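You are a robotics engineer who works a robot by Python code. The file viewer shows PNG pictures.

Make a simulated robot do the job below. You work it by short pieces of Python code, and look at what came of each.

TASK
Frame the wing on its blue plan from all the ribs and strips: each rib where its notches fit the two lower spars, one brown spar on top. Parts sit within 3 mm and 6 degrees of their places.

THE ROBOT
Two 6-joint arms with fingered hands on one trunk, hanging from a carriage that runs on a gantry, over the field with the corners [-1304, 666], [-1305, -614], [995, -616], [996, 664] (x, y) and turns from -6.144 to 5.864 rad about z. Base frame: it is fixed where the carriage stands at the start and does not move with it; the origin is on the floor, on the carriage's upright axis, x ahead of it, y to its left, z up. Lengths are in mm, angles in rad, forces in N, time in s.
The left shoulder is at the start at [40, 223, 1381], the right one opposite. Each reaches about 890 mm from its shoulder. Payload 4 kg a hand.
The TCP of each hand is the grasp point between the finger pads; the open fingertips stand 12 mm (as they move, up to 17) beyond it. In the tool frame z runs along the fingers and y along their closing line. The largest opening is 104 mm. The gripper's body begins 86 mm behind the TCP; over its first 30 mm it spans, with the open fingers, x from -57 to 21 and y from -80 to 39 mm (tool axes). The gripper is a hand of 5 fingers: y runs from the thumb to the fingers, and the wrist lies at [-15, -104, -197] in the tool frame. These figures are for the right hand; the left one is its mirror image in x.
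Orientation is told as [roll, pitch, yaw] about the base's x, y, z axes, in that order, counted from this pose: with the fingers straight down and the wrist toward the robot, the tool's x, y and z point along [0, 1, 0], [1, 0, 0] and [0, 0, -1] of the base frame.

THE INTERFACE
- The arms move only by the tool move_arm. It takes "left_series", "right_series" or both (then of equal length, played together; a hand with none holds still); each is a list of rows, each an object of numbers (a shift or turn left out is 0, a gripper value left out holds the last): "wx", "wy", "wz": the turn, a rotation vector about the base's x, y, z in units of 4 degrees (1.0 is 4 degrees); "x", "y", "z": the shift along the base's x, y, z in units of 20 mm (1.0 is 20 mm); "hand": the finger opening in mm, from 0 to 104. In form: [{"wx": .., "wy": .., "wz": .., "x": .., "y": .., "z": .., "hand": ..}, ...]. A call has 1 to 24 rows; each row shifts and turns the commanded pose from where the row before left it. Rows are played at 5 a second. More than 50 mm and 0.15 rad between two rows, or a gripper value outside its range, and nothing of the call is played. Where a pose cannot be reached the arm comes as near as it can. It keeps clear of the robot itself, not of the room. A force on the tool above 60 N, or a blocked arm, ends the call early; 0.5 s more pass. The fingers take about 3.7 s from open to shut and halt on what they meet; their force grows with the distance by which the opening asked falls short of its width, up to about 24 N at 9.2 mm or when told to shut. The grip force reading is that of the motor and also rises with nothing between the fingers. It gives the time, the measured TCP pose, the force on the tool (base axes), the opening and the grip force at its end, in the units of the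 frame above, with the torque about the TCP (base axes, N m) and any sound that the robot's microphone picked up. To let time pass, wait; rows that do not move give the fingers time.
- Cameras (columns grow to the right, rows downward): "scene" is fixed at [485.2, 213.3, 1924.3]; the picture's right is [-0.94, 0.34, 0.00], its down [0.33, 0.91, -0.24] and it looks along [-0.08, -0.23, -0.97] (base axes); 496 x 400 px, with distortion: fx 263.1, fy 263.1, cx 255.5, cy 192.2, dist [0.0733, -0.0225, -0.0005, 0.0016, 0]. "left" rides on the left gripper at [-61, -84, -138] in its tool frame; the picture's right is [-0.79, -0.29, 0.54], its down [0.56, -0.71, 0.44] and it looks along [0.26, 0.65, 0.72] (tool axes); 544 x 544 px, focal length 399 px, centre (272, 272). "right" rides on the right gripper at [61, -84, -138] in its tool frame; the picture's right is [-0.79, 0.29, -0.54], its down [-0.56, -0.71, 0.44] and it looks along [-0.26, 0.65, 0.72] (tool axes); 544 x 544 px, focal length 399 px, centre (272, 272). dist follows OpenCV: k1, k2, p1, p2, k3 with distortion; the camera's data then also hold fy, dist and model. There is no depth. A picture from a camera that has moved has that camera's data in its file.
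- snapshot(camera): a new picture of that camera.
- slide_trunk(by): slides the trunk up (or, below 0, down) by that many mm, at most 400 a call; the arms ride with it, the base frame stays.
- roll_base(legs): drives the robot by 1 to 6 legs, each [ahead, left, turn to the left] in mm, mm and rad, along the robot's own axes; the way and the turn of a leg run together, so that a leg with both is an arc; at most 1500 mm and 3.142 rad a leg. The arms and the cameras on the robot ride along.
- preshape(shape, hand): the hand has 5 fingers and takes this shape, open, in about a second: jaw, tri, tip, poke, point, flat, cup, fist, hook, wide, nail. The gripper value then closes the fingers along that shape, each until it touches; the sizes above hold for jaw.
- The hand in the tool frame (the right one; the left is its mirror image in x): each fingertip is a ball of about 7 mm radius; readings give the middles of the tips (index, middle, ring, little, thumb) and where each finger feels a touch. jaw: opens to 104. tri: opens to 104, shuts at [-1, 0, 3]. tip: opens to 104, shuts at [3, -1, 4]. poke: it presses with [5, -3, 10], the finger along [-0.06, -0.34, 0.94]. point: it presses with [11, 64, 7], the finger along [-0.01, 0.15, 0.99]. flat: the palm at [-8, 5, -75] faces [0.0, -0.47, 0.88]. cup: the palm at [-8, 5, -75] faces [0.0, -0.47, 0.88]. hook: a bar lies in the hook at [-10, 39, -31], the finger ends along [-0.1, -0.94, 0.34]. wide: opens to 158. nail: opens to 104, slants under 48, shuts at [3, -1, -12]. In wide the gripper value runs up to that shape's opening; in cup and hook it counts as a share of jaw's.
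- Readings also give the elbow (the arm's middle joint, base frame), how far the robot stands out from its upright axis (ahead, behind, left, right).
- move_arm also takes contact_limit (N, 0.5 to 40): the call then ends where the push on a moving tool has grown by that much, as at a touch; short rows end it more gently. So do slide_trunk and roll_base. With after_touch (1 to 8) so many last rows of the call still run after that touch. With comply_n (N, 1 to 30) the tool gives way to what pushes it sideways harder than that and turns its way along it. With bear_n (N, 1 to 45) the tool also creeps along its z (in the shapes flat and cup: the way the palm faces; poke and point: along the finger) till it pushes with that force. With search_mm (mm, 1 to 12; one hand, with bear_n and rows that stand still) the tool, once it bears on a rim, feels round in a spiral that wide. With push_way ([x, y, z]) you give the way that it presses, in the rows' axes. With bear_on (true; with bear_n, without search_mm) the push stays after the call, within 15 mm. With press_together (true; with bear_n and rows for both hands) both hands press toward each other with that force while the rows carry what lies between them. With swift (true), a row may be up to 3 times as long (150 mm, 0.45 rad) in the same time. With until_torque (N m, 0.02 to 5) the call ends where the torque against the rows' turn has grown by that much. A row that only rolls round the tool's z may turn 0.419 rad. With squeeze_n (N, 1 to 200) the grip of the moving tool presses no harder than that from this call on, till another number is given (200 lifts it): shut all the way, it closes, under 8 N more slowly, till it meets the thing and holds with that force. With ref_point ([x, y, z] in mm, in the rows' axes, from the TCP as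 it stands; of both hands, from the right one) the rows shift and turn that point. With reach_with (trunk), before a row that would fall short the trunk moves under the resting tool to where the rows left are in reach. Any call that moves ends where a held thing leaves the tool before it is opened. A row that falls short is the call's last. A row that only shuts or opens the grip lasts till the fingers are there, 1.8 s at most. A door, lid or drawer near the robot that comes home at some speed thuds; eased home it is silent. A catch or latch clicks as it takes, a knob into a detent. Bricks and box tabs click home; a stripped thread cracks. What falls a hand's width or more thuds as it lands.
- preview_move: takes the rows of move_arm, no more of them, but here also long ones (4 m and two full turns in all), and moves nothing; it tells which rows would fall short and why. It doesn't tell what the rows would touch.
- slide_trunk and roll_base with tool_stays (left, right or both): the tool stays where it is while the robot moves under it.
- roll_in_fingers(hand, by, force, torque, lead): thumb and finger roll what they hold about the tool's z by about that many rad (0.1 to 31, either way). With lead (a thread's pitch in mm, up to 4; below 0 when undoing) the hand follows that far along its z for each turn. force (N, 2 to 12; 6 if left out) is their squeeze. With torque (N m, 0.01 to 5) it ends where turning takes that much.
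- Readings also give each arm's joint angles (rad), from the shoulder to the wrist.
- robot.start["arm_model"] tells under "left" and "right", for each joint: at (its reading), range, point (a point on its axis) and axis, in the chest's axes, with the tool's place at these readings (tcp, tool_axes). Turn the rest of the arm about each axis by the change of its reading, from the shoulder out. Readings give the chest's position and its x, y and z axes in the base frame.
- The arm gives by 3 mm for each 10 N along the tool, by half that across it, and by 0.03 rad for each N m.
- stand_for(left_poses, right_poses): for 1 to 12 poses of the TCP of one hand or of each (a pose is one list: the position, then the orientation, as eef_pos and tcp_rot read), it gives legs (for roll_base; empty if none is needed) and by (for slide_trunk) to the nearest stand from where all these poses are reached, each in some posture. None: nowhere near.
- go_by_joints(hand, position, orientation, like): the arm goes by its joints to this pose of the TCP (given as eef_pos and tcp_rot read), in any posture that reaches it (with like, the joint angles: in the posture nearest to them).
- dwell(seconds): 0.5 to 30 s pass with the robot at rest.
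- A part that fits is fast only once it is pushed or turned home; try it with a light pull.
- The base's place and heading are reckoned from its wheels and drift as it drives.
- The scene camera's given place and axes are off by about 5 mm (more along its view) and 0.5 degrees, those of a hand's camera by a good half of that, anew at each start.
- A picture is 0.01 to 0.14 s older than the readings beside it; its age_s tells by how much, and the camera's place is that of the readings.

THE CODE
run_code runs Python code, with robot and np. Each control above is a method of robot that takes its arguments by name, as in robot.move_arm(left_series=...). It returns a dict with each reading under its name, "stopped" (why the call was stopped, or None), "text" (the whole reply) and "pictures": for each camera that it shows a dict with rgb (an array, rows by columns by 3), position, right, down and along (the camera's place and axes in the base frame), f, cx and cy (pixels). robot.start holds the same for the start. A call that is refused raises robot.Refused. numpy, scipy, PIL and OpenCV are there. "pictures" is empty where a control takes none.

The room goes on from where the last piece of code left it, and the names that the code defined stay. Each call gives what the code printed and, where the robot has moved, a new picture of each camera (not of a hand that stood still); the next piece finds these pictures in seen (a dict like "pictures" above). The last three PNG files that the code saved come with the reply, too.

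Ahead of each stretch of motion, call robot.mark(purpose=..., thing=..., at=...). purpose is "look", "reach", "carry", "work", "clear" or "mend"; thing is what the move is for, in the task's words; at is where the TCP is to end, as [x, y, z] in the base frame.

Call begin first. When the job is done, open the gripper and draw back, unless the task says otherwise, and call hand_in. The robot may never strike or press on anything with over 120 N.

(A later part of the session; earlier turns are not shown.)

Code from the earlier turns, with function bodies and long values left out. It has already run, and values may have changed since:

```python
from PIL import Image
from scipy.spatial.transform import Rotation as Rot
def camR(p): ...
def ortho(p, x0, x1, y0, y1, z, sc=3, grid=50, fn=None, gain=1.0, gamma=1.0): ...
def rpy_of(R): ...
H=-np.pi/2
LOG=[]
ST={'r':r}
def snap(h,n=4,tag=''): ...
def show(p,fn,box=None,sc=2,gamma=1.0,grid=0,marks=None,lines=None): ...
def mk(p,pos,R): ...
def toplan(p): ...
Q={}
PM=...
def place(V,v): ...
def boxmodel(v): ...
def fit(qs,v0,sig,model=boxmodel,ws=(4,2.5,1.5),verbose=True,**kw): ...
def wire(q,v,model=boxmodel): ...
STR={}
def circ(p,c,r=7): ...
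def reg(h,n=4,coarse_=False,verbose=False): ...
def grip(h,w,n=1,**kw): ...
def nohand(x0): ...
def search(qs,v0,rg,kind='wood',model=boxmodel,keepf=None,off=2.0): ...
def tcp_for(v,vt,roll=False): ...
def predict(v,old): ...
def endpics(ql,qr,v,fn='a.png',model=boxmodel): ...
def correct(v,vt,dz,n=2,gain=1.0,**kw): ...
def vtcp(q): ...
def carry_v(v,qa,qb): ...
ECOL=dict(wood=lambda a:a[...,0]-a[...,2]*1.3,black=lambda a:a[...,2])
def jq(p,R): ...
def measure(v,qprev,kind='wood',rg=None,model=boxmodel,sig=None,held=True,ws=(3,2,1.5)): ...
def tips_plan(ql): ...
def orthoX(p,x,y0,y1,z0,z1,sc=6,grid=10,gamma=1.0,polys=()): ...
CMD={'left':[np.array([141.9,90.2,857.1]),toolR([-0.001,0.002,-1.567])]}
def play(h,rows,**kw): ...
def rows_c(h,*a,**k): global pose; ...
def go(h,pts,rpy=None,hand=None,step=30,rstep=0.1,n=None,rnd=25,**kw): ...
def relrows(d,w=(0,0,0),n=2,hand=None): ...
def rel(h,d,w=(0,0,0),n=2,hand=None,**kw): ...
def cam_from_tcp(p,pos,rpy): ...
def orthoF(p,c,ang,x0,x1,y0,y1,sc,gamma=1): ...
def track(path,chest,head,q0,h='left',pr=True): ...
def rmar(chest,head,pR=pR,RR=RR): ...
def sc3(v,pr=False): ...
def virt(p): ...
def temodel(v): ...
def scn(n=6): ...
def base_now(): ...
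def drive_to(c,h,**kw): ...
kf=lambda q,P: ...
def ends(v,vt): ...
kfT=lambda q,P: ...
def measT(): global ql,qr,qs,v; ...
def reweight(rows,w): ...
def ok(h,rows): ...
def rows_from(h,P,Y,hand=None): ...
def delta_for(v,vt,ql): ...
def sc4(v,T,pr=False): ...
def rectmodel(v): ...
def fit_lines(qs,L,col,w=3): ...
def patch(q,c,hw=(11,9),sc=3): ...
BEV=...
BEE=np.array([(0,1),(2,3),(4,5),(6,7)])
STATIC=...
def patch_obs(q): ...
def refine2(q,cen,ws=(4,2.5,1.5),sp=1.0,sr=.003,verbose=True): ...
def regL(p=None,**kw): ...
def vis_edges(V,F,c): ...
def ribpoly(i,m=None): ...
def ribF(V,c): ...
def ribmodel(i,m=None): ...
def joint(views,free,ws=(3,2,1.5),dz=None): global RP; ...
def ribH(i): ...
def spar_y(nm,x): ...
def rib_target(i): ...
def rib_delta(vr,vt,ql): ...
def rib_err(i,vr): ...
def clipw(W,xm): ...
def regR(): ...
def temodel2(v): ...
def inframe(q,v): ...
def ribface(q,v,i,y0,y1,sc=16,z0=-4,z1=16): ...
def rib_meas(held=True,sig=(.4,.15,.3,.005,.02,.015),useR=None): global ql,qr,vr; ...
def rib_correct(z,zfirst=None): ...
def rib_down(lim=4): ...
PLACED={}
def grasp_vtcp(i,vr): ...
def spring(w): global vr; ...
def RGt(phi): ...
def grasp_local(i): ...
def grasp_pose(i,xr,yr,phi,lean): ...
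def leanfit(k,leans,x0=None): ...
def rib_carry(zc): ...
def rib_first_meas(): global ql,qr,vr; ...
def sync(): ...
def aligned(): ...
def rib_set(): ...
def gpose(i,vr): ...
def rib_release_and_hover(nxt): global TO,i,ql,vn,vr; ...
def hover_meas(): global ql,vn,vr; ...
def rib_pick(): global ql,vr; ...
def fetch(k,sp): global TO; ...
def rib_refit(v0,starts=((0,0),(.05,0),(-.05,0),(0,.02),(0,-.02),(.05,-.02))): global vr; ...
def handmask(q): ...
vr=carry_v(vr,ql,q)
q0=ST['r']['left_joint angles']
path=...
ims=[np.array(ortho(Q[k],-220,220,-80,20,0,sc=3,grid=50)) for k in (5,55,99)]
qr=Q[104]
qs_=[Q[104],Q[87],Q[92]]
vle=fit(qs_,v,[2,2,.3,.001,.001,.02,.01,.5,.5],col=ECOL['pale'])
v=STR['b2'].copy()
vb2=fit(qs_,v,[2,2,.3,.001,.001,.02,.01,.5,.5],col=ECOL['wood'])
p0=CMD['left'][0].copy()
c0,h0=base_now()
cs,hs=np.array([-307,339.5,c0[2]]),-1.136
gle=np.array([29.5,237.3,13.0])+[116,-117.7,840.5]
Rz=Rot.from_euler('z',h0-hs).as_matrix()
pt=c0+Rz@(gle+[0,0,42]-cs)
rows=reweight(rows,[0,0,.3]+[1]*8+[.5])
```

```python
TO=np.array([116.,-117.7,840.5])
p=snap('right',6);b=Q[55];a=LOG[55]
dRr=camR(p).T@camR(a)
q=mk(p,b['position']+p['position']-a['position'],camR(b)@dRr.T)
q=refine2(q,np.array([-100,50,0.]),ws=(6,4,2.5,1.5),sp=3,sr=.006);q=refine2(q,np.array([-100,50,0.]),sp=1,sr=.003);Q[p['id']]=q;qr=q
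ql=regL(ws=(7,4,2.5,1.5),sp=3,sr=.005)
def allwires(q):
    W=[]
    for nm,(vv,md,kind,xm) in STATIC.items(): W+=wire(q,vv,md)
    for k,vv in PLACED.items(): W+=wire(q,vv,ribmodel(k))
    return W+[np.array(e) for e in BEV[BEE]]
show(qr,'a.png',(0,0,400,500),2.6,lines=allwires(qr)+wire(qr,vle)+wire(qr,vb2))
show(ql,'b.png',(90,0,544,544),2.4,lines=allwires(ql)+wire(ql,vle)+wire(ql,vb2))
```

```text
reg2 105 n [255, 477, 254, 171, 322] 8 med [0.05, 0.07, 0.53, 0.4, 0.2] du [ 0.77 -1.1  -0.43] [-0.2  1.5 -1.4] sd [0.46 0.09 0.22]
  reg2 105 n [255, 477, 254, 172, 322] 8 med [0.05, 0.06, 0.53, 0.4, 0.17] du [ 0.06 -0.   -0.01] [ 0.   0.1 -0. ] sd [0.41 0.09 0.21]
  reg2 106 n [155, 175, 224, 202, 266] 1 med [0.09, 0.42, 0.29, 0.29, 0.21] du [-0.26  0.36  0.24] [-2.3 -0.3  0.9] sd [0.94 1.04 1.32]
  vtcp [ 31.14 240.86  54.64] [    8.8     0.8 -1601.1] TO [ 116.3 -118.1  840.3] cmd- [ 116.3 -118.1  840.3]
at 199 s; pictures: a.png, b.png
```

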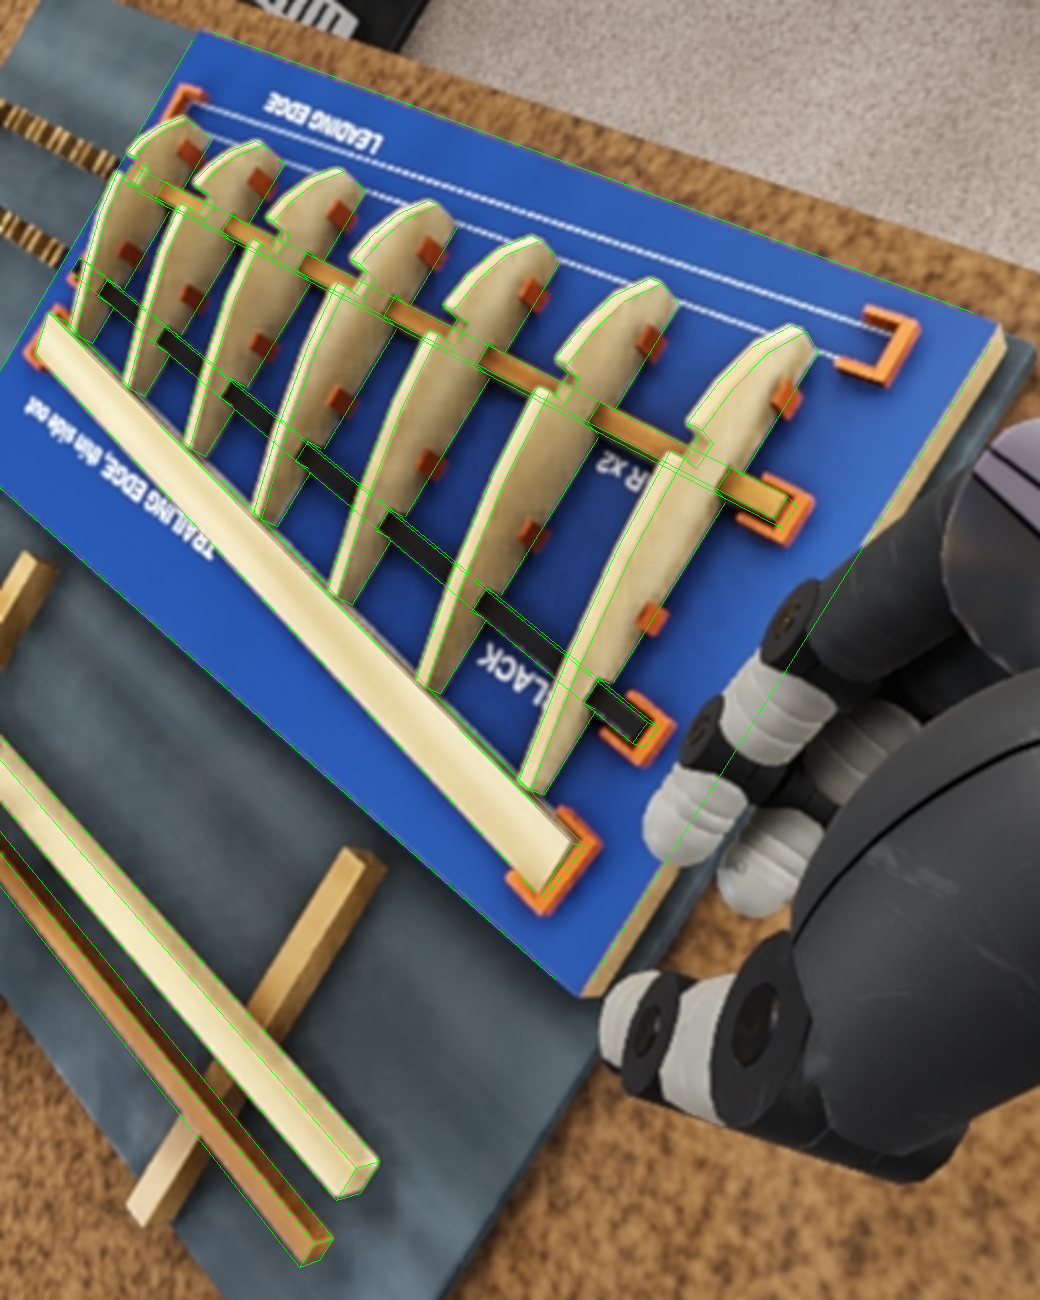

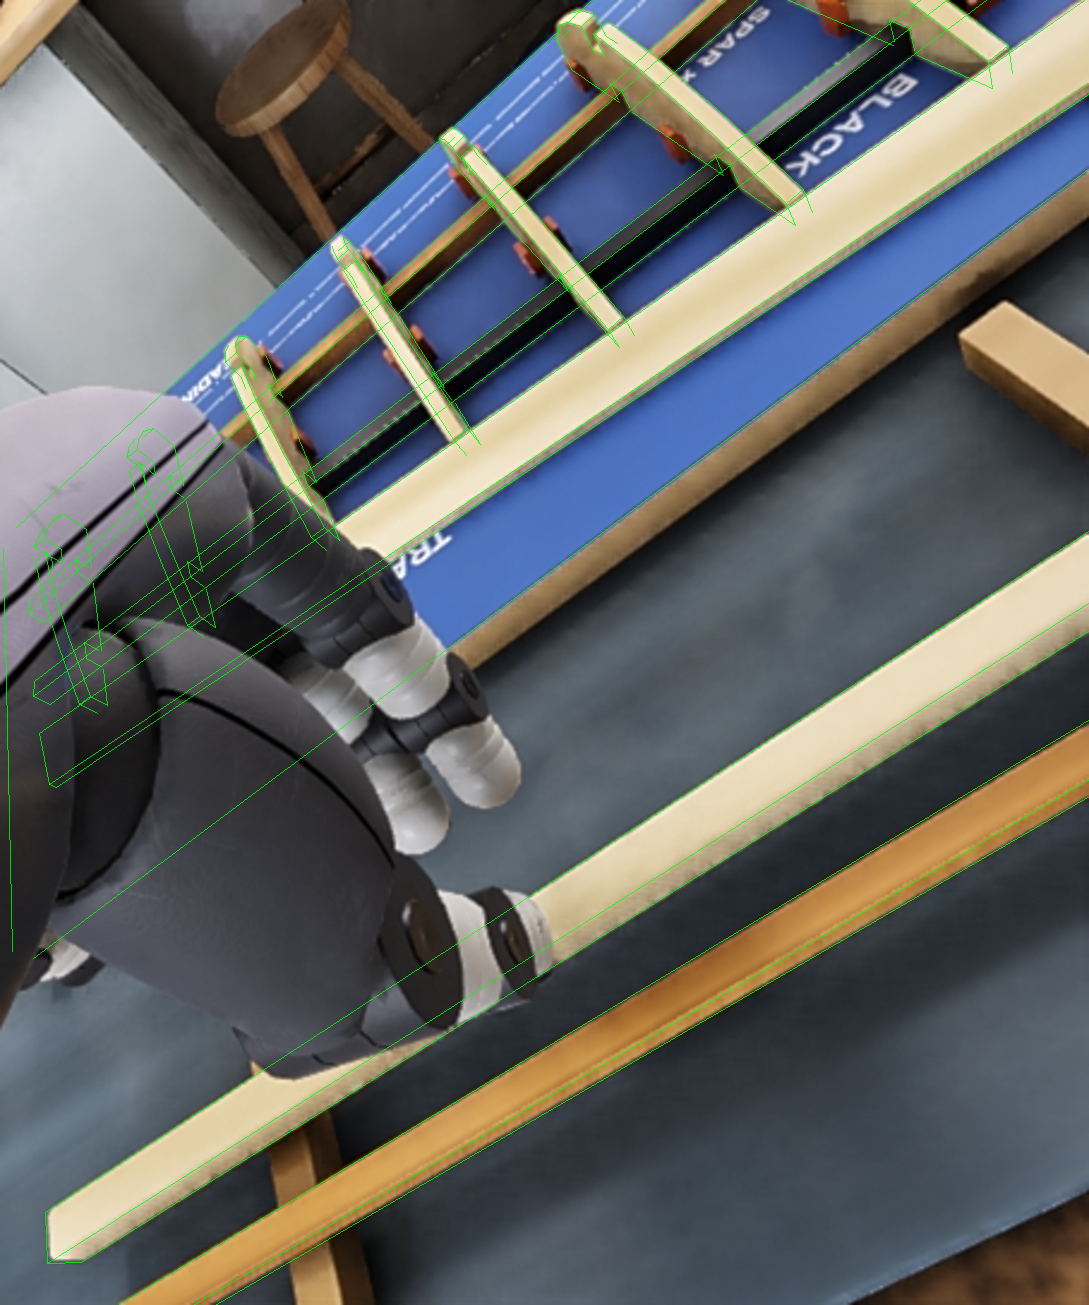

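```python
vle=fit([ql,qr],np.r_[vle[:6],380,11.75,10.6],[2,2,.3,.001,.001,.02,.01,.3,.5],col=ECOL['pale'],keepf=lambda q,P:(P[:,0]<20)|(P[:,0]>130) if q['cam']=='left' else P[:,0]<400)
a,R=vtcp(ql);d=np.array([31,vle[1]-2.8,27.5])-a
r=play('left',relrows(d*[1,1,.6],(-.006,0,-.004),n=3,hand=17.)+relrows(d*[0,0,.4],n=3,hand=17.))
print(r['left_fingertips'])
ql=regL(sp=.7,sr=.002)
v=fit([ql],vle,[.5,2,.1,.001,.001,.005,.01,.01,.01],col=ECOL['pale'],keepf=lambda q,P:(P[:,0]<10)|(P[:,0]>130))
```

```text
fit [  3.81 239.63   3.58] rpy mrad [-0.1  0.2  1.1] [380.    11.43  10.91] [350, 494] rms 0.14
left pos [147.7, 119.1, 869.5] rot [0.005, 0.0, -1.602] F [-1.0, 0.6, -0.3] T [-0.01, 0.01, -0.01] open 13.8 gf 0.2
    None ["left joints allow a turn about the tool's z of: [1.396, -2.443]"]
[[-7.2, 14.7, 4.6], [10.5, 15.8, 4.6], [26.1, -7.2, -55.3], [41.8, -9.0, -61.9], [0.4, -16.1, 3.5]]
  reg2 107 n [146, 161, 193, 181, 227] 0 med [0.08, 0.37, 0.22, 0.29, 0.24] du [ 0.07  0.78 -0.51] [-1.1 -0.5 -0.2] sd [0.68 0.46 0.44]
  vtcp [ 31.77 237.58  28.49] [    9.1     1.9 -1602.1] TO [ 115.9 -118.5  841. ] cmd- [ 115.5 -118.8  839.3]
fit [  3.61 239.57   3.54] rpy mrad [-0.2  0.4  0. ] [380.    11.42  10.91] [330] rms 0.16
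at 200 s; pictures: scene, left
```

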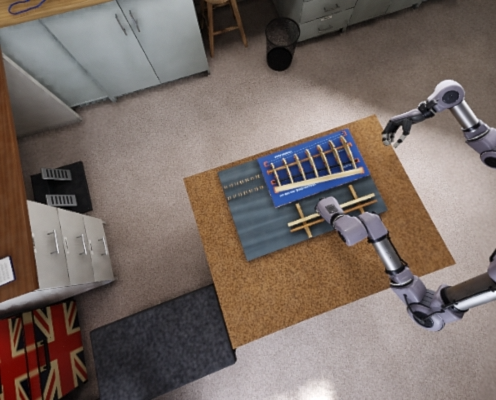

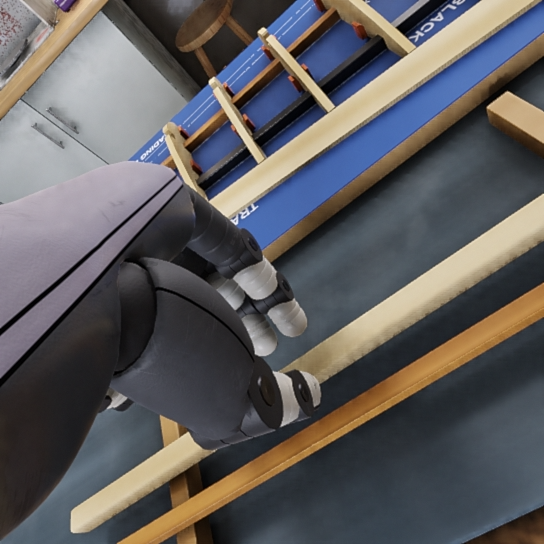

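```python
r=rel('left',[0,-.2,-14.8],n=4,contact_limit=3)
if not r['stopped']:
    r=grip('left',0,2,squeeze_n=10)
    ql=regL(sp=.7,sr=.002);qr=regR()
    kf=nohand(31)
    v=search([ql,qr],vle,[1.5,3,0,0,0,.04,0,0,0],'pale',keepf=kf)
    v=fit([ql,qr],v,[1,1,.5,.03,.005,.01,.01,.01,.01],col=ECOL['pale'],keepf=kf)
    v2=fit([ql,qr],np.r_[vb2[:6],380,7.75,7.75],[1,1,.5,.001,.001,.01,.01,.01,.01],col=ECOL['wood'],keepf=kf)
    show(ql,'b.png',(0,130,544,544),2.2,lines=wire(ql,v)+wire(ql,v2))
    show(qr,'a.png',(0,260,200,500),4,lines=wire(qr,v)+wire(qr,v2))
```

```text
left pos [147.1, 120.7, 854.4] rot [0.005, -0.002, -1.602] F [0.1, 0.2, 0.0] T [0.0, -0.02, 0.02] open 13.8 gf 0.1
    None ["left joints allow a turn about the tool's z of: [1.396, -2.618]"]
left pos [147.0, 120.7, 854.4] rot [0.005, -0.002, -1.602] F [-0.5, 0.2, 0.5] T [-0.02, -0.02, 0.02] open 5.1 gf 10.1
    None ['left_mean force: [-0.02, -0.01, 0.07]', 'left_touch: [[-5.9, 5.9, 4.2], [9.9, 5.9, 4.3], -, -, [-0.4, -6.5, 3.3]]', 'right_mean force: [-0.08, -0.1, -0.03]', "left joints allow a turn about the tool's z of: [1.396, -2.618]"]
  tips [[-5.6, 10.8, 5.3], [10.3, 11.3, 3.8], [-0.3, -11.5, 3.7]]
  reg2 108 n [120, 154, 188, 159, 208] 1 med [0.09, 0.09, 0.29, 0.2, 0.25] du [-0.09 -0.61  0.22] [1.2 0.4 0.7] sd [0.49 0.47 0.41]
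  vtcp [ 30.91 237.79  14.12] [    8.      2.2 -1601.3] TO [ 116.1 -117.1  840.3] cmd- [ 116.3 -119.2  838.8]
  reg2 109 n [256, 479, 254, 171, 318] 8 med [0.05, 0.08, 0.53, 0.4, 0.21] du [-0.01 -0.14  0.03] [-0.1  0.1  0.2] sd [0.24 0.07 0.16]
fit [  4.47 238.89   3.4 ] rpy mrad [ 21.3  -0.1 -30.4] [380.    11.43  10.91] [331, 409] rms 0.1
fit [  3.96 266.99   1.09] rpy mrad [0.2 1.7 4. ] [380.     7.75   7.75] [217, 376] rms 0.29
at 203 s; pictures: scene, left, b.png, a.png
```

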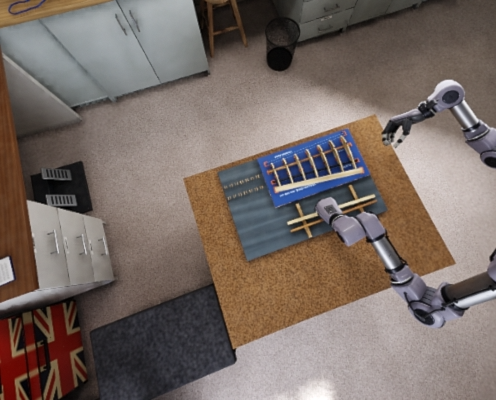

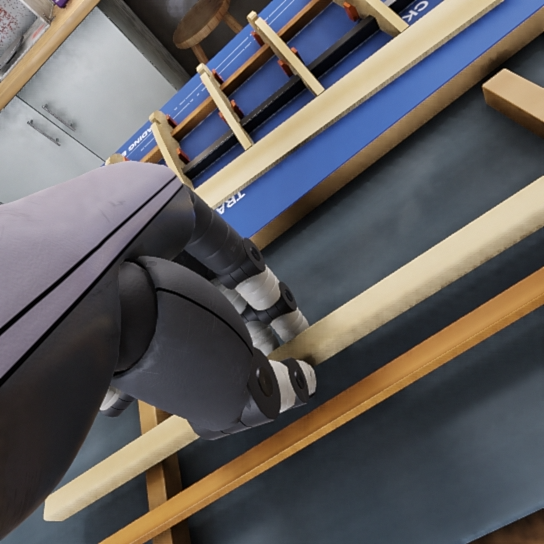

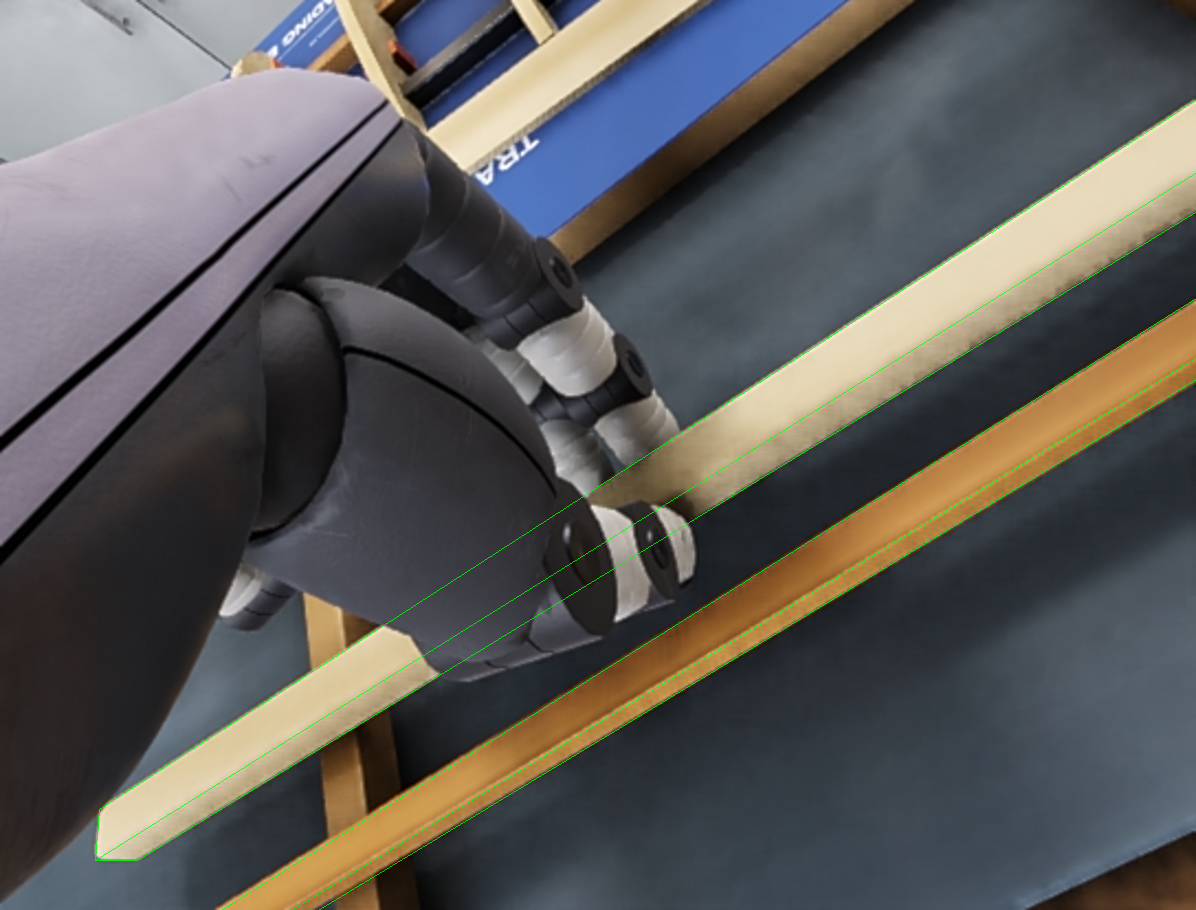

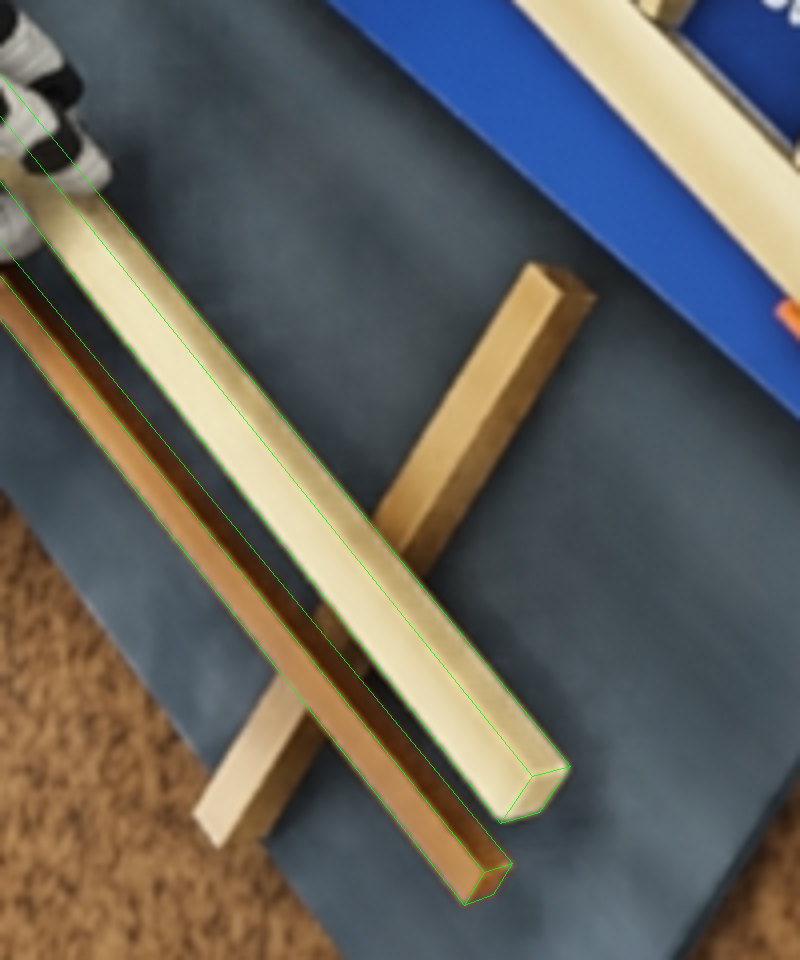

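```python
VT=np.array([0,-47.05,6.,0,0,.0495])
d,dR=delta_for(v,VT+[0,-1.2,16,0,0,0],ql);p0,Ra=CMD['left'];p0=p0.copy()
pt=vtcp(ql)[0]+d+[116,-118,840.3];z=p0[2]+54;print(d,pt)
rows=rows_c('left',[[p0[0],p0[1],z],[pt[0],pt[1],z],pt],dR@Ra,step=28,rnd=20,n=22)
rows=reweight(rows,[0,0,0,.5]+[1]*13+[.5,0,0,0,0])
print(np.cumsum(np.array([[w['x']*20,w['y']*20,w['z']*20,w['wz']] for w in rows]),0).round(1).T)
if ok('left',rows):
    robot.mark(purpose='carry',thing='leading edge strip',at=[float(x) for x in pt-[0,0,16]])
    r=play('left',rows)
def strip_meas(kind,vt,srch=False,sig=(.4,.5,.5,.02,.01,.01,.01,.01,.01),kf=None):
    global ql,qr,v
    q=regL();v=carry_v(v,ql,q);ql=q;qr=regR();print('pred');ends(v,vt);kf=kf or nohand(vtcp(ql)[0][0])
    if srch: v=search([ql,qr],v,[0,1.5,1.5,0,.03,.04,0,0,0],kind,keepf=kf);print('search');ends(v,vt)
    v=fit([ql,qr],v,sig,col=ECOL[kind],keepf=kf,ws=(3,2,1.5));ends(v,vt);endpics(ql,qr,v)
strip_meas('pale',VT,True)
```

```text
[  -4.461 -285.03    18.593] [ 142.449 -165.24   873.014]
[[   0.     0.     0.    -0.    -0.2   -0.5   -0.9   -1.2   -1.6   -1.9   -2.2   -2.6   -2.9   -3.3   -3.6   -4.    -4.3   -4.6   -4.8   -4.8   -4.8   -4.8]
 [   0.     0.     0.    -0.1  -10.4  -30.6  -50.9  -71.2  -91.5 -111.9 -132.2 -152.5 -172.8 -193.1 -213.5 -233.8 -254.1 -273.7 -283.4 -283.8 -283.8 -283.8]
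 [   2.9   10.1   21.4   37.    52.4   54.    54.    54.    54.    54.    54.    54.    54.    54.    54.    54.    54.    52.6   41.4   30.1   23.    20.1]
 [   0.     0.     0.     0.     0.1    0.2    0.3    0.4    0.4    0.5    0.6    0.7    0.8    0.9    0.9    1.     1.1    1.1    1.1    1.1    1.1    1.1]]
every row is in reach
left pos [143.0, -164.4, 873.5] rot [0.006, -0.009, -1.529] F [-0.7, 0.0, 0.0] T [-0.02, -0.01, -0.02] open 5.4 gf 9.9
    None ['left_touch: [[-6.5, 6.2, 4.2], [10.6, 6.3, 3.3], -, -, [0.1, -6.2, 3.0]]', "left joints allow a turn about the tool's z of: [0.873, -1.92]"]
  reg2 110 n [37, 66, 140, 0, 0] 0 med [0.09, 0.22, 0.33, 0, 0] du [ 0.2  -0.18  1.06] [-1.1  0.4  2. ] sd [0.97 0.16 0.45]
  vtcp [ 27.2  -46.88  34.06] [    9.    -7. -1527.] TO [ 115.8 -117.5  839.4] cmd- [ 115.3 -118.4  839. ]
  reg2 111 n [29, 436, 244, 137, 289] 4 med [0.16, 0.07, 0.42, 0.47, 0.25] du [ 0.1  -0.05 -0.1 ] [-0.  -0.1  0.2] sd [0.26 0.09 0.18]
pred
  end errors root [ 0.72  0.22 17.1 ] tip [ 0.72 -1.88 17.52]
search
  end errors root [ 0.74 -2.62 13.57] tip [ 0.68  0.43 19.45]
fit [  0.39 -47.69  23.39] rpy mrad [ 31.4 -18.1  58.6] [380.    11.43  10.91] [334, 411] rms 0.2
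  end errors root [ 0.4  -2.39 13.96] tip [ 0.32  1.08 20.82]
at 208 s; pictures: scene, left, a.png
```

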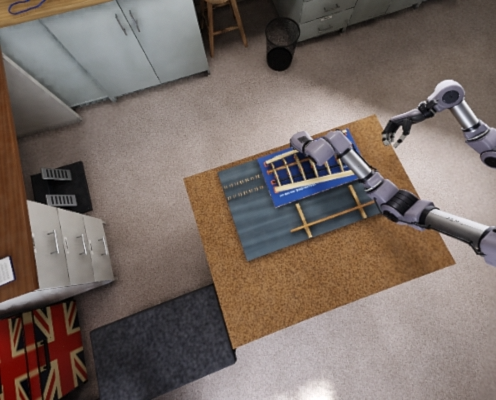

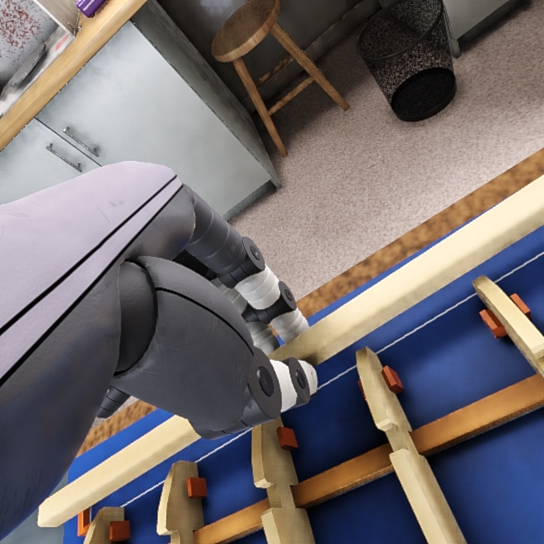

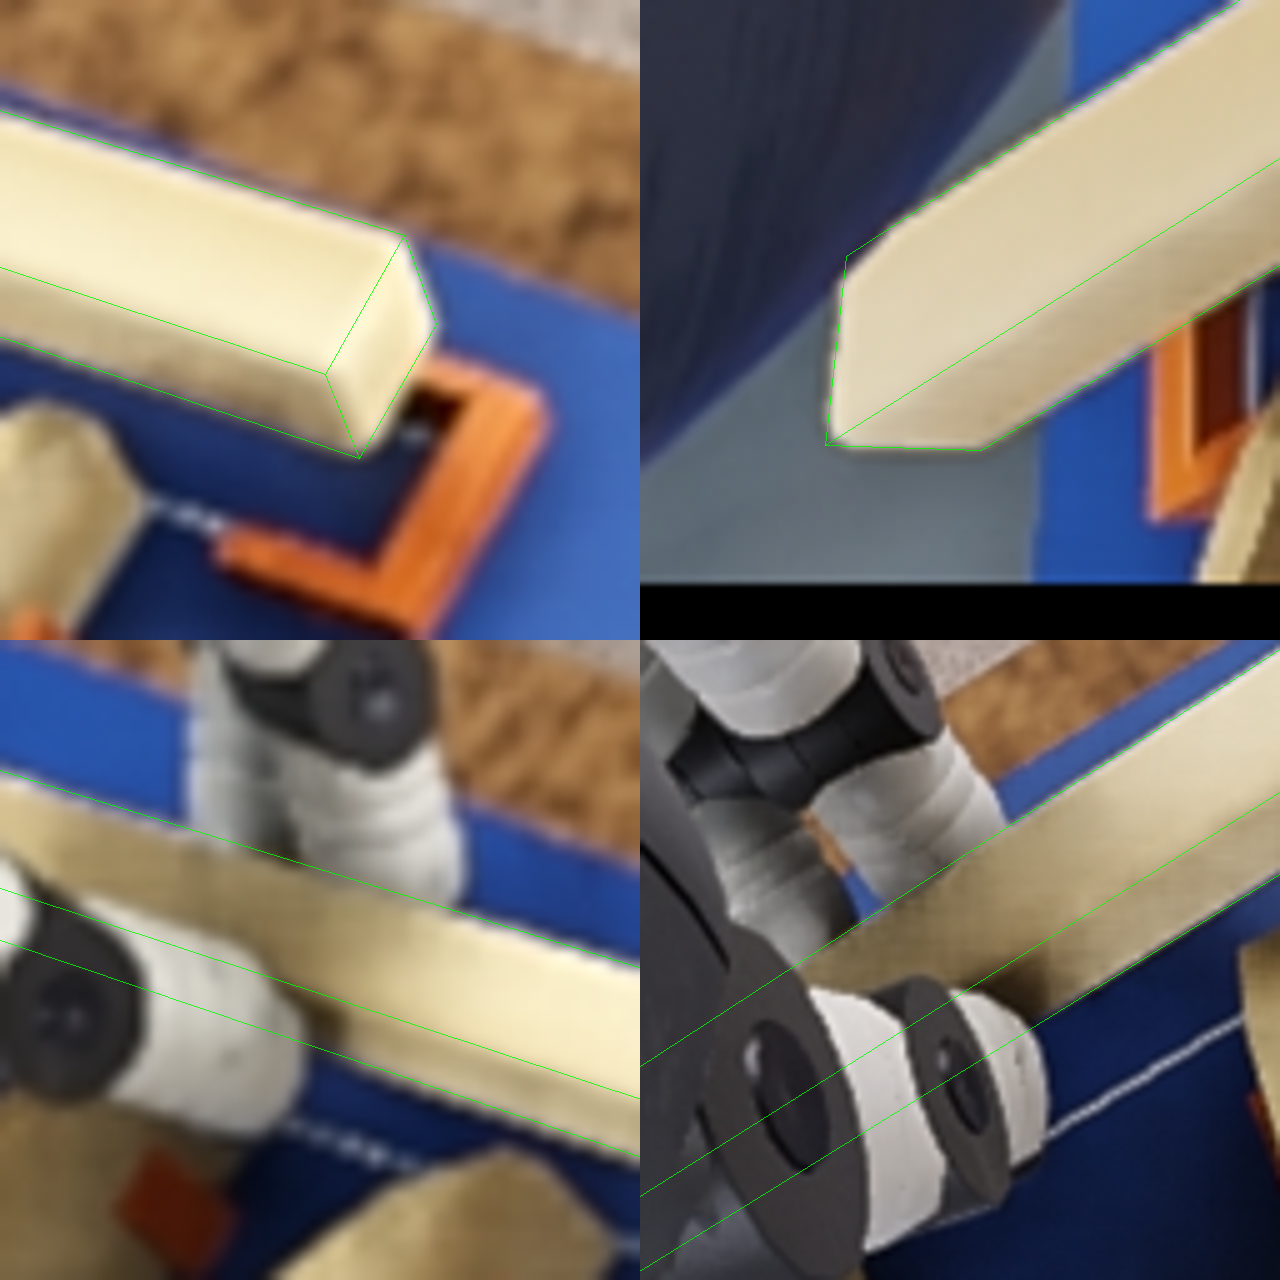

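```python
RF={}
for k in range(7):
    x=55*(k-3);yt=PM['t0']+PM['ts']*x-3.5
    qs_=[Q[105]]+([Q[106],Q[107]] if 1<=k<=4 else [])+([Q[104]] if k<=1 else [])+([Q[97],Q[98]] if k>=4 else [])+([Q[99],Q[103]] if k in(0,1,3) else [])+([Q[94],Q[96]] if k in(3,5) else [])
    RF[k]=fit(qs_,np.r_[x,rib_target(k)[1],0,0,0,0],(.4,.5,.05,.001,.03,.008),ribmodel(k),ws=(2.5,1.5),thr=6,step=.7,keepf=lambda q,P:(P[:,1]<yt)&(P[:,2]>1))
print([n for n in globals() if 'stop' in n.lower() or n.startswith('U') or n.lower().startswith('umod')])
W=[]
for k in range(2,7): W+=wire(ql,RF[k],ribmodel(k))
show(ql,'b.png',(0,250,544,544),2.6,lines=W+[np.linspace(*e,30)[:] for e in BEV[BEE]]+[np.array([[215,-77,0],[215,-30,0]])]+wire(ql,STATIC['b'][0]))
```

```text
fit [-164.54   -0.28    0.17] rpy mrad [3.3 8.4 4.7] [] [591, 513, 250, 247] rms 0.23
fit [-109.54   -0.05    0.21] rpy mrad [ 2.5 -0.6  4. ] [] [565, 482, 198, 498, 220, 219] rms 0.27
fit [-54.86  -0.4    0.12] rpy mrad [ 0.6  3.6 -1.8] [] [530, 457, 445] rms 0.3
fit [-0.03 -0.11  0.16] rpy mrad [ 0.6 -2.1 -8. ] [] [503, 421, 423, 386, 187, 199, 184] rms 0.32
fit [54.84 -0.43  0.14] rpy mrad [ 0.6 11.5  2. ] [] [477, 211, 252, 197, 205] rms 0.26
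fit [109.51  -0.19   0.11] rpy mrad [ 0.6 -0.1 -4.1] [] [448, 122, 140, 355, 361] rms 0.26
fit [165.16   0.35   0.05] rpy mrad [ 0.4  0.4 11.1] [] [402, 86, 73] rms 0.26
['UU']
at 208 s; pictures: b.png
```

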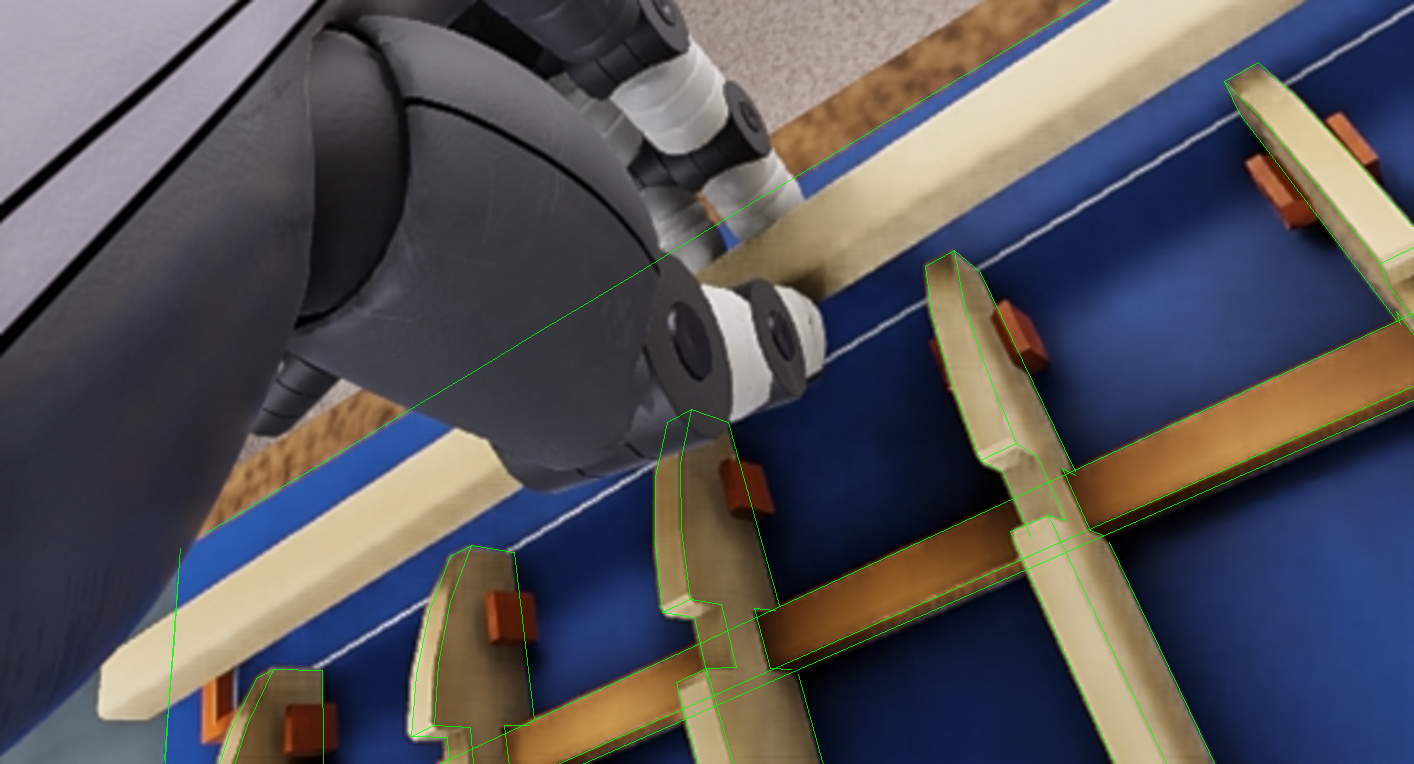

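```python
for k in range(7): STATIC['r%d'%k]=(RF[k],ribmodel(k),'rib',400)
ql=regL(LOG[110]);v=fit([ql,qr],v,(.6,.5,.5,.02,.01,.01,.01,.01,.01),col=ECOL['pale'],keepf=nohand(27),ws=(2,1.5));ends(v,VT)
def strip_step(vt,off,lim=2.5,n=(3,4),f=.3):
    d,dR=delta_for(v,vt+np.r_[off,0,0,0],ql);w=Rot.from_matrix(dR).as_rotvec();print('cmd',d.round(2),(w*1000).round(1))
    return play('left',relrows(d*[1,1,f],w,n=n[0])+relrows(d*[0,0,1-f],n=n[1]),contact_limit=lim)
r=strip_step(VT,[0,-1.0,8.0])
strip_meas('pale',VT)
```

```text
reg2 110 n [40, 63, 137, 0, 0, 0, 0, 87, 154, 78, 69, 30] 0 med [0.14, 0.59, 0.37, 0, 0, 0, 0, 0.29, 0.22, 0.27, 0.41, 0.59] du [ 0.14 -0.43  0.26] [-1.6  0.5  1.3] sd [0.07 0.11 0.21]
  vtcp [ 27.14 -47.13  33.26] [    9.     -7.6 -1527.7] TO [ 115.9 -117.3  840.2] cmd- [ 115.3 -118.1  839.8]
fit [  0.19 -47.86  22.82] rpy mrad [ 36.7 -17.4  58.2] [380.    11.43  10.91] [334, 410] rms 0.17
  end errors root [ 0.18 -2.47 13.51] tip [ 0.11  0.83 20.13]
cmd [-0.   -0.41 -9.29] [-0.9 17.4 -8.7]
left pos [142.9, -163.7, 863.4] rot [-0.011, 0.0, -1.537] F [0.3, -0.3, 0.4] T [-0.03, 0.04, 0.02] open 5.4 gf 10.2
    None ['left_touch: [[-5.8, 6.2, 4.1], [10.8, 6.8, 3.3], -, -, [0.0, -6.5, 3.3]]', "left joints allow a turn about the tool's z of: [0.873, -1.745]"]
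  reg2 112 n [0, 48, 139, 0, 0, 0, 0, 83, 157, 55, 68, 24] 0 med [0, 1.23, 0.23, 0, 0, 0, 0, 0.31, 0.27, 0.42, 0.16, 0.81] du [ 0.76 -0.96  0.72] [-0.1 -0.2  1.9] sd [0.08 0.1  0.21]
  vtcp [ 27.66 -46.96  23.62] [   -7.3     2.9 -1535.1] TO [ 115.2 -116.7  839.8] cmd- [ 114.8 -118.7  840.1]
  reg2 113 n [0, 438, 241, 132, 286, 349, 324, 306, 270, 240, 220, 212] 4 med [0, 0.11, 0.49, 0.45, 0.18, 0.23, 0.29, 0.26, 0.38, 0.3, 0.3, 0.29] du [ 0.15  0.18 -0.13] [ 0.5 -0.5 -0.1] sd [0.17 0.08 0.17]
pred
  end errors root [ 0.51 -0.6   7.38] tip [ 0.51 -0.15  7.87]
fit [  0.63 -47.48  13.48] rpy mrad [55.2 -1.3 51.1] [380.    11.43  10.91] [314, 378] rms 0.18
  end errors root [ 0.61 -0.76  7.24] tip [ 0.61 -0.17  7.72]
at 210 s; pictures: scene, left, a.png
```

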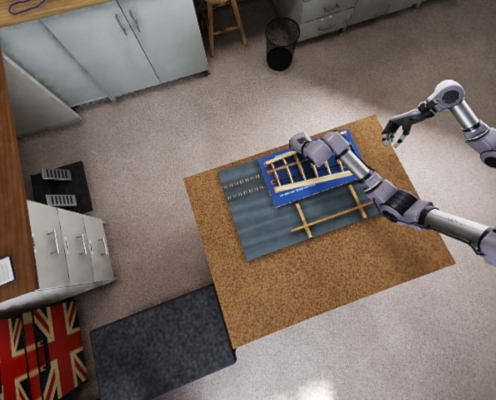

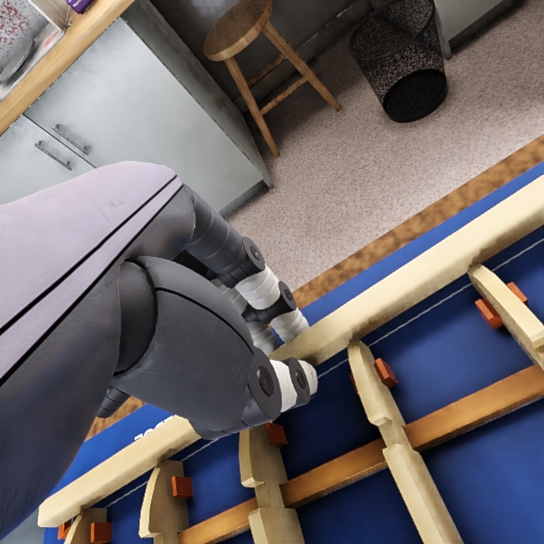

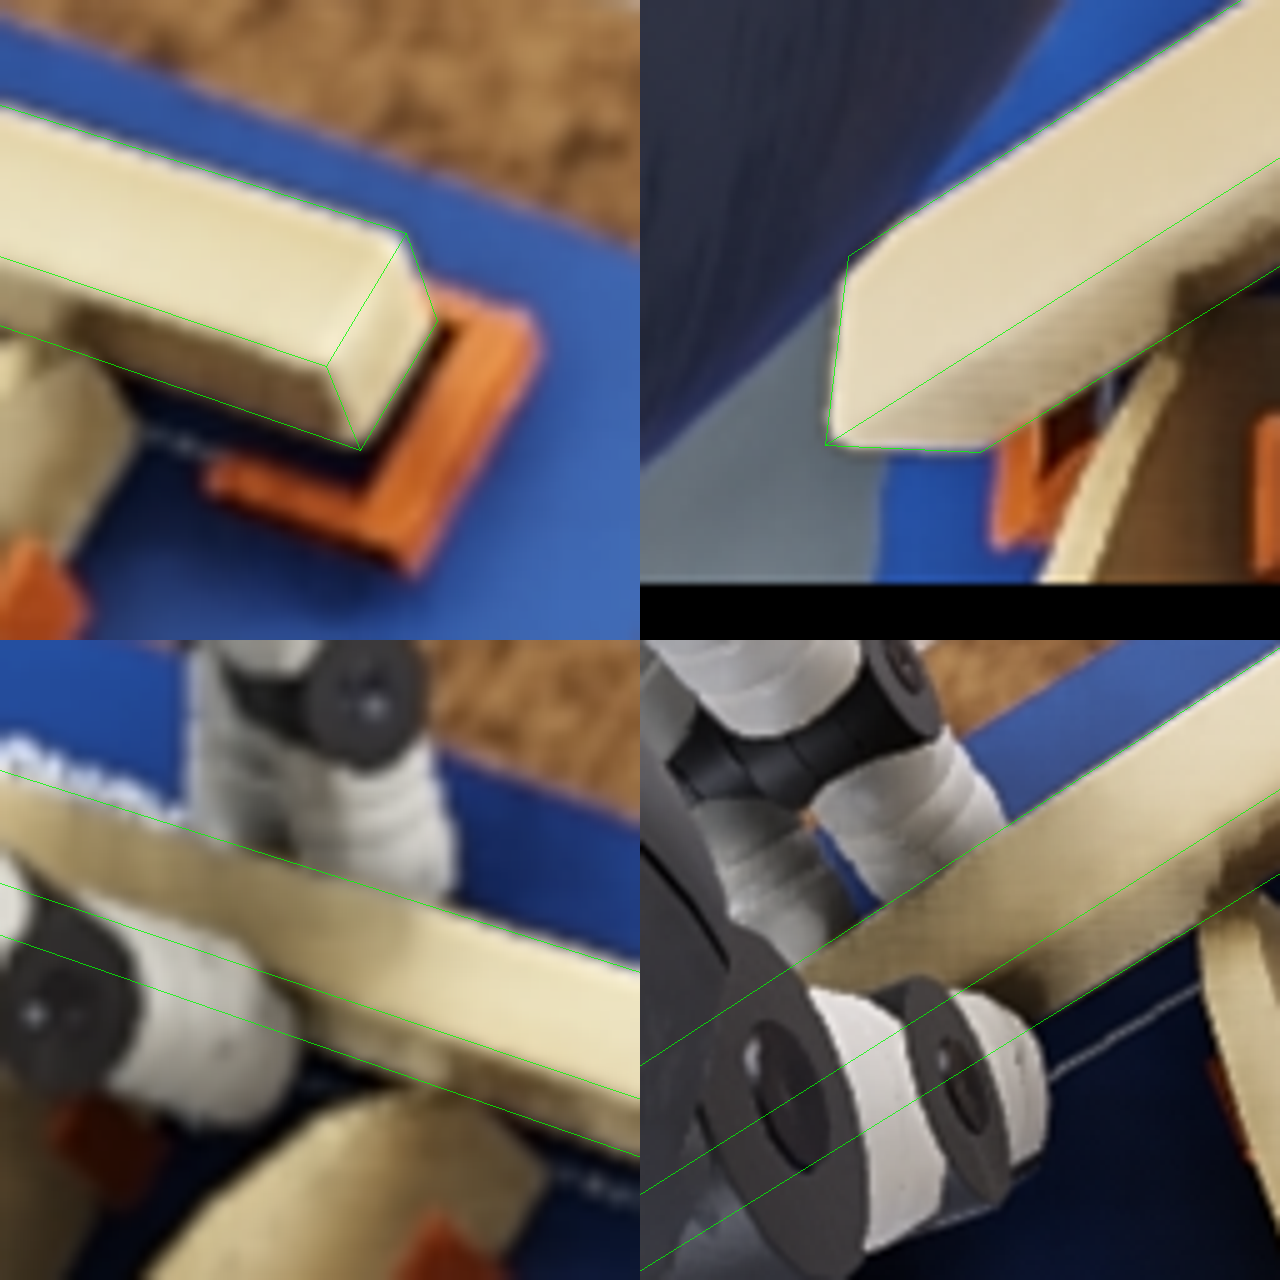

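```python
r=play('left',relrows([-.55,0,-1],n=2)+relrows([0,0,-7.2],n=6),contact_limit=3)
strip_meas('pale',VT)
```

```text
left pos [142.8, -165.2, 856.9] rot [-0.011, -0.002, -1.536] F [-0.1, 0.6, 1.2] T [0.01, -0.01, 0.02] open 5.4 gf 10.2
    stopped in row 8 (left hand): the force on the tool changed by as much as was asked; the commanded pose now lies on the row's line, as far along as the tool got ['left_touch: [[-5.8, 5.7, 4.1], [9.9, 5.1, 3.3], -, -, [0.3, -5.4, 2.6]]', "left joints allow a turn about the tool's z of: [0.873, -1.745]", "stopped in row 8 (left hand): the force on the tool changed by as much as was asked; the commanded pose now lies on the row's line, as far along as the tool got"]
  reg2 114 n [0, 61, 140, 0, 0, 0, 0, 85, 145, 47, 66, 30] 0 med [0, 0.82, 0.17, 0, 0, 0, 0, 0.4, 0.26, 0.2, 0.31, 0.77] du [-0.14  0.35  0.55] [-0.9 -0.   1.6] sd [0.08 0.09 0.2 ]
  vtcp [ 26.66 -47.15  16.95] [   -7.5     0.1 -1534.4] TO [ 116.1 -118.1  840. ] cmd- [ 116.1 -118.1  840. ]
  reg2 115 n [0, 419, 239, 136, 262, 349, 322, 302, 264, 230, 213, 211] 4 med [0, 0.14, 0.44, 0.44, 0.11, 0.31, 0.26, 0.26, 0.33, 0.3, 0.29, 0.28] du [-0.04 -0.16 -0.13] [ 0.3 -0.1  0.2] sd [0.17 0.09 0.17]
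pred
  end errors root [-0.41 -1.07  0.62] tip [-0.41 -0.22  1.  ]
fit [ -0.09 -47.46   7.25] rpy mrad [32.6 13.5 46.6] [380.    11.43  10.91] [288, 378] rms 0.19
  end errors root [-0.09  0.15  3.82] tip [-0.13 -0.96 -1.32]
at 212 s; pictures: scene, left, a.png
```

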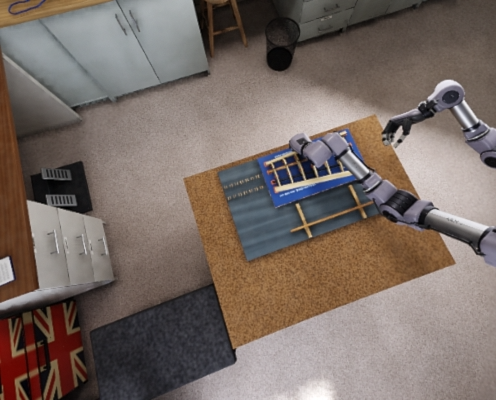

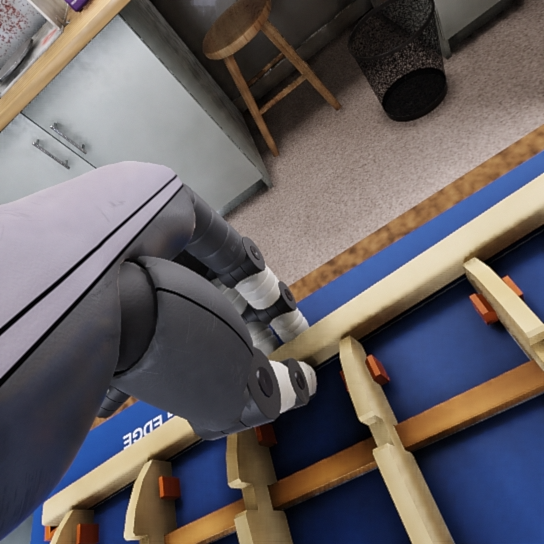

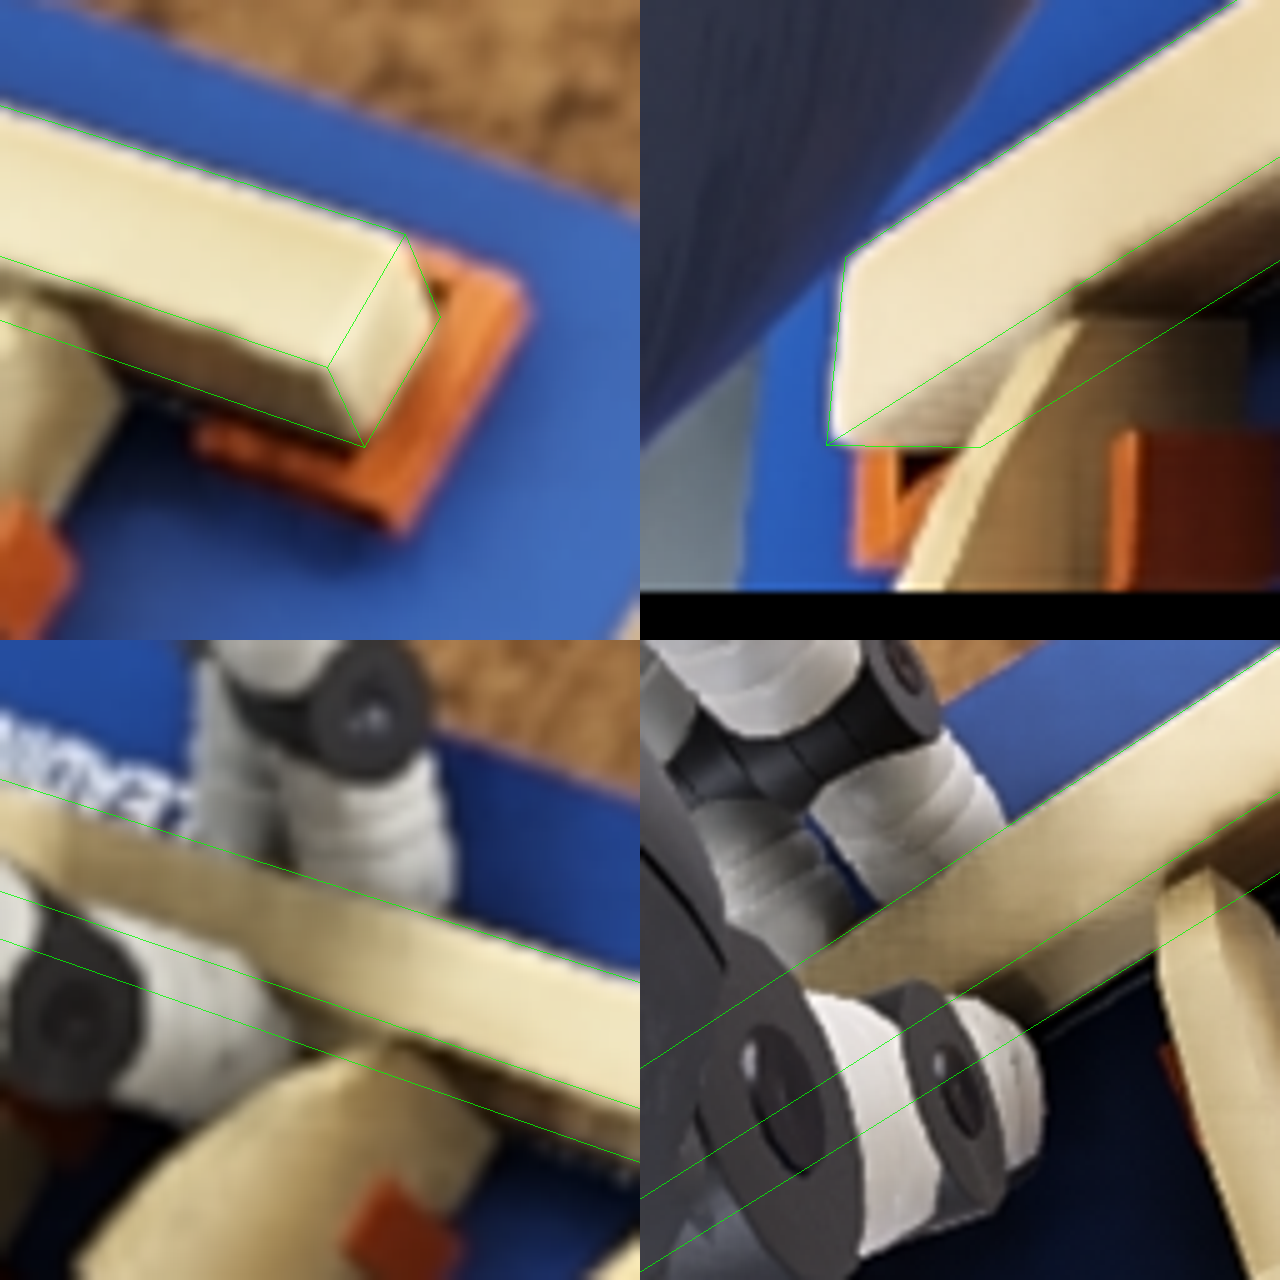

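```python
ims=[np.array(ortho(q,-200,-172,-72,-42,5,sc=18,grid=2)) for q in (Q[105],qr)]
ims2=[np.array(ortho(q,172,200,-52,-22,z,sc=18,grid=2,gamma=.8)) for q,z in ((Q[91],5),(ql,5))]
Image.fromarray(np.vstack([np.hstack(ims),np.hstack(ims2)])).save('a.png')
```

```text
at 212 s; pictures: a.png
```

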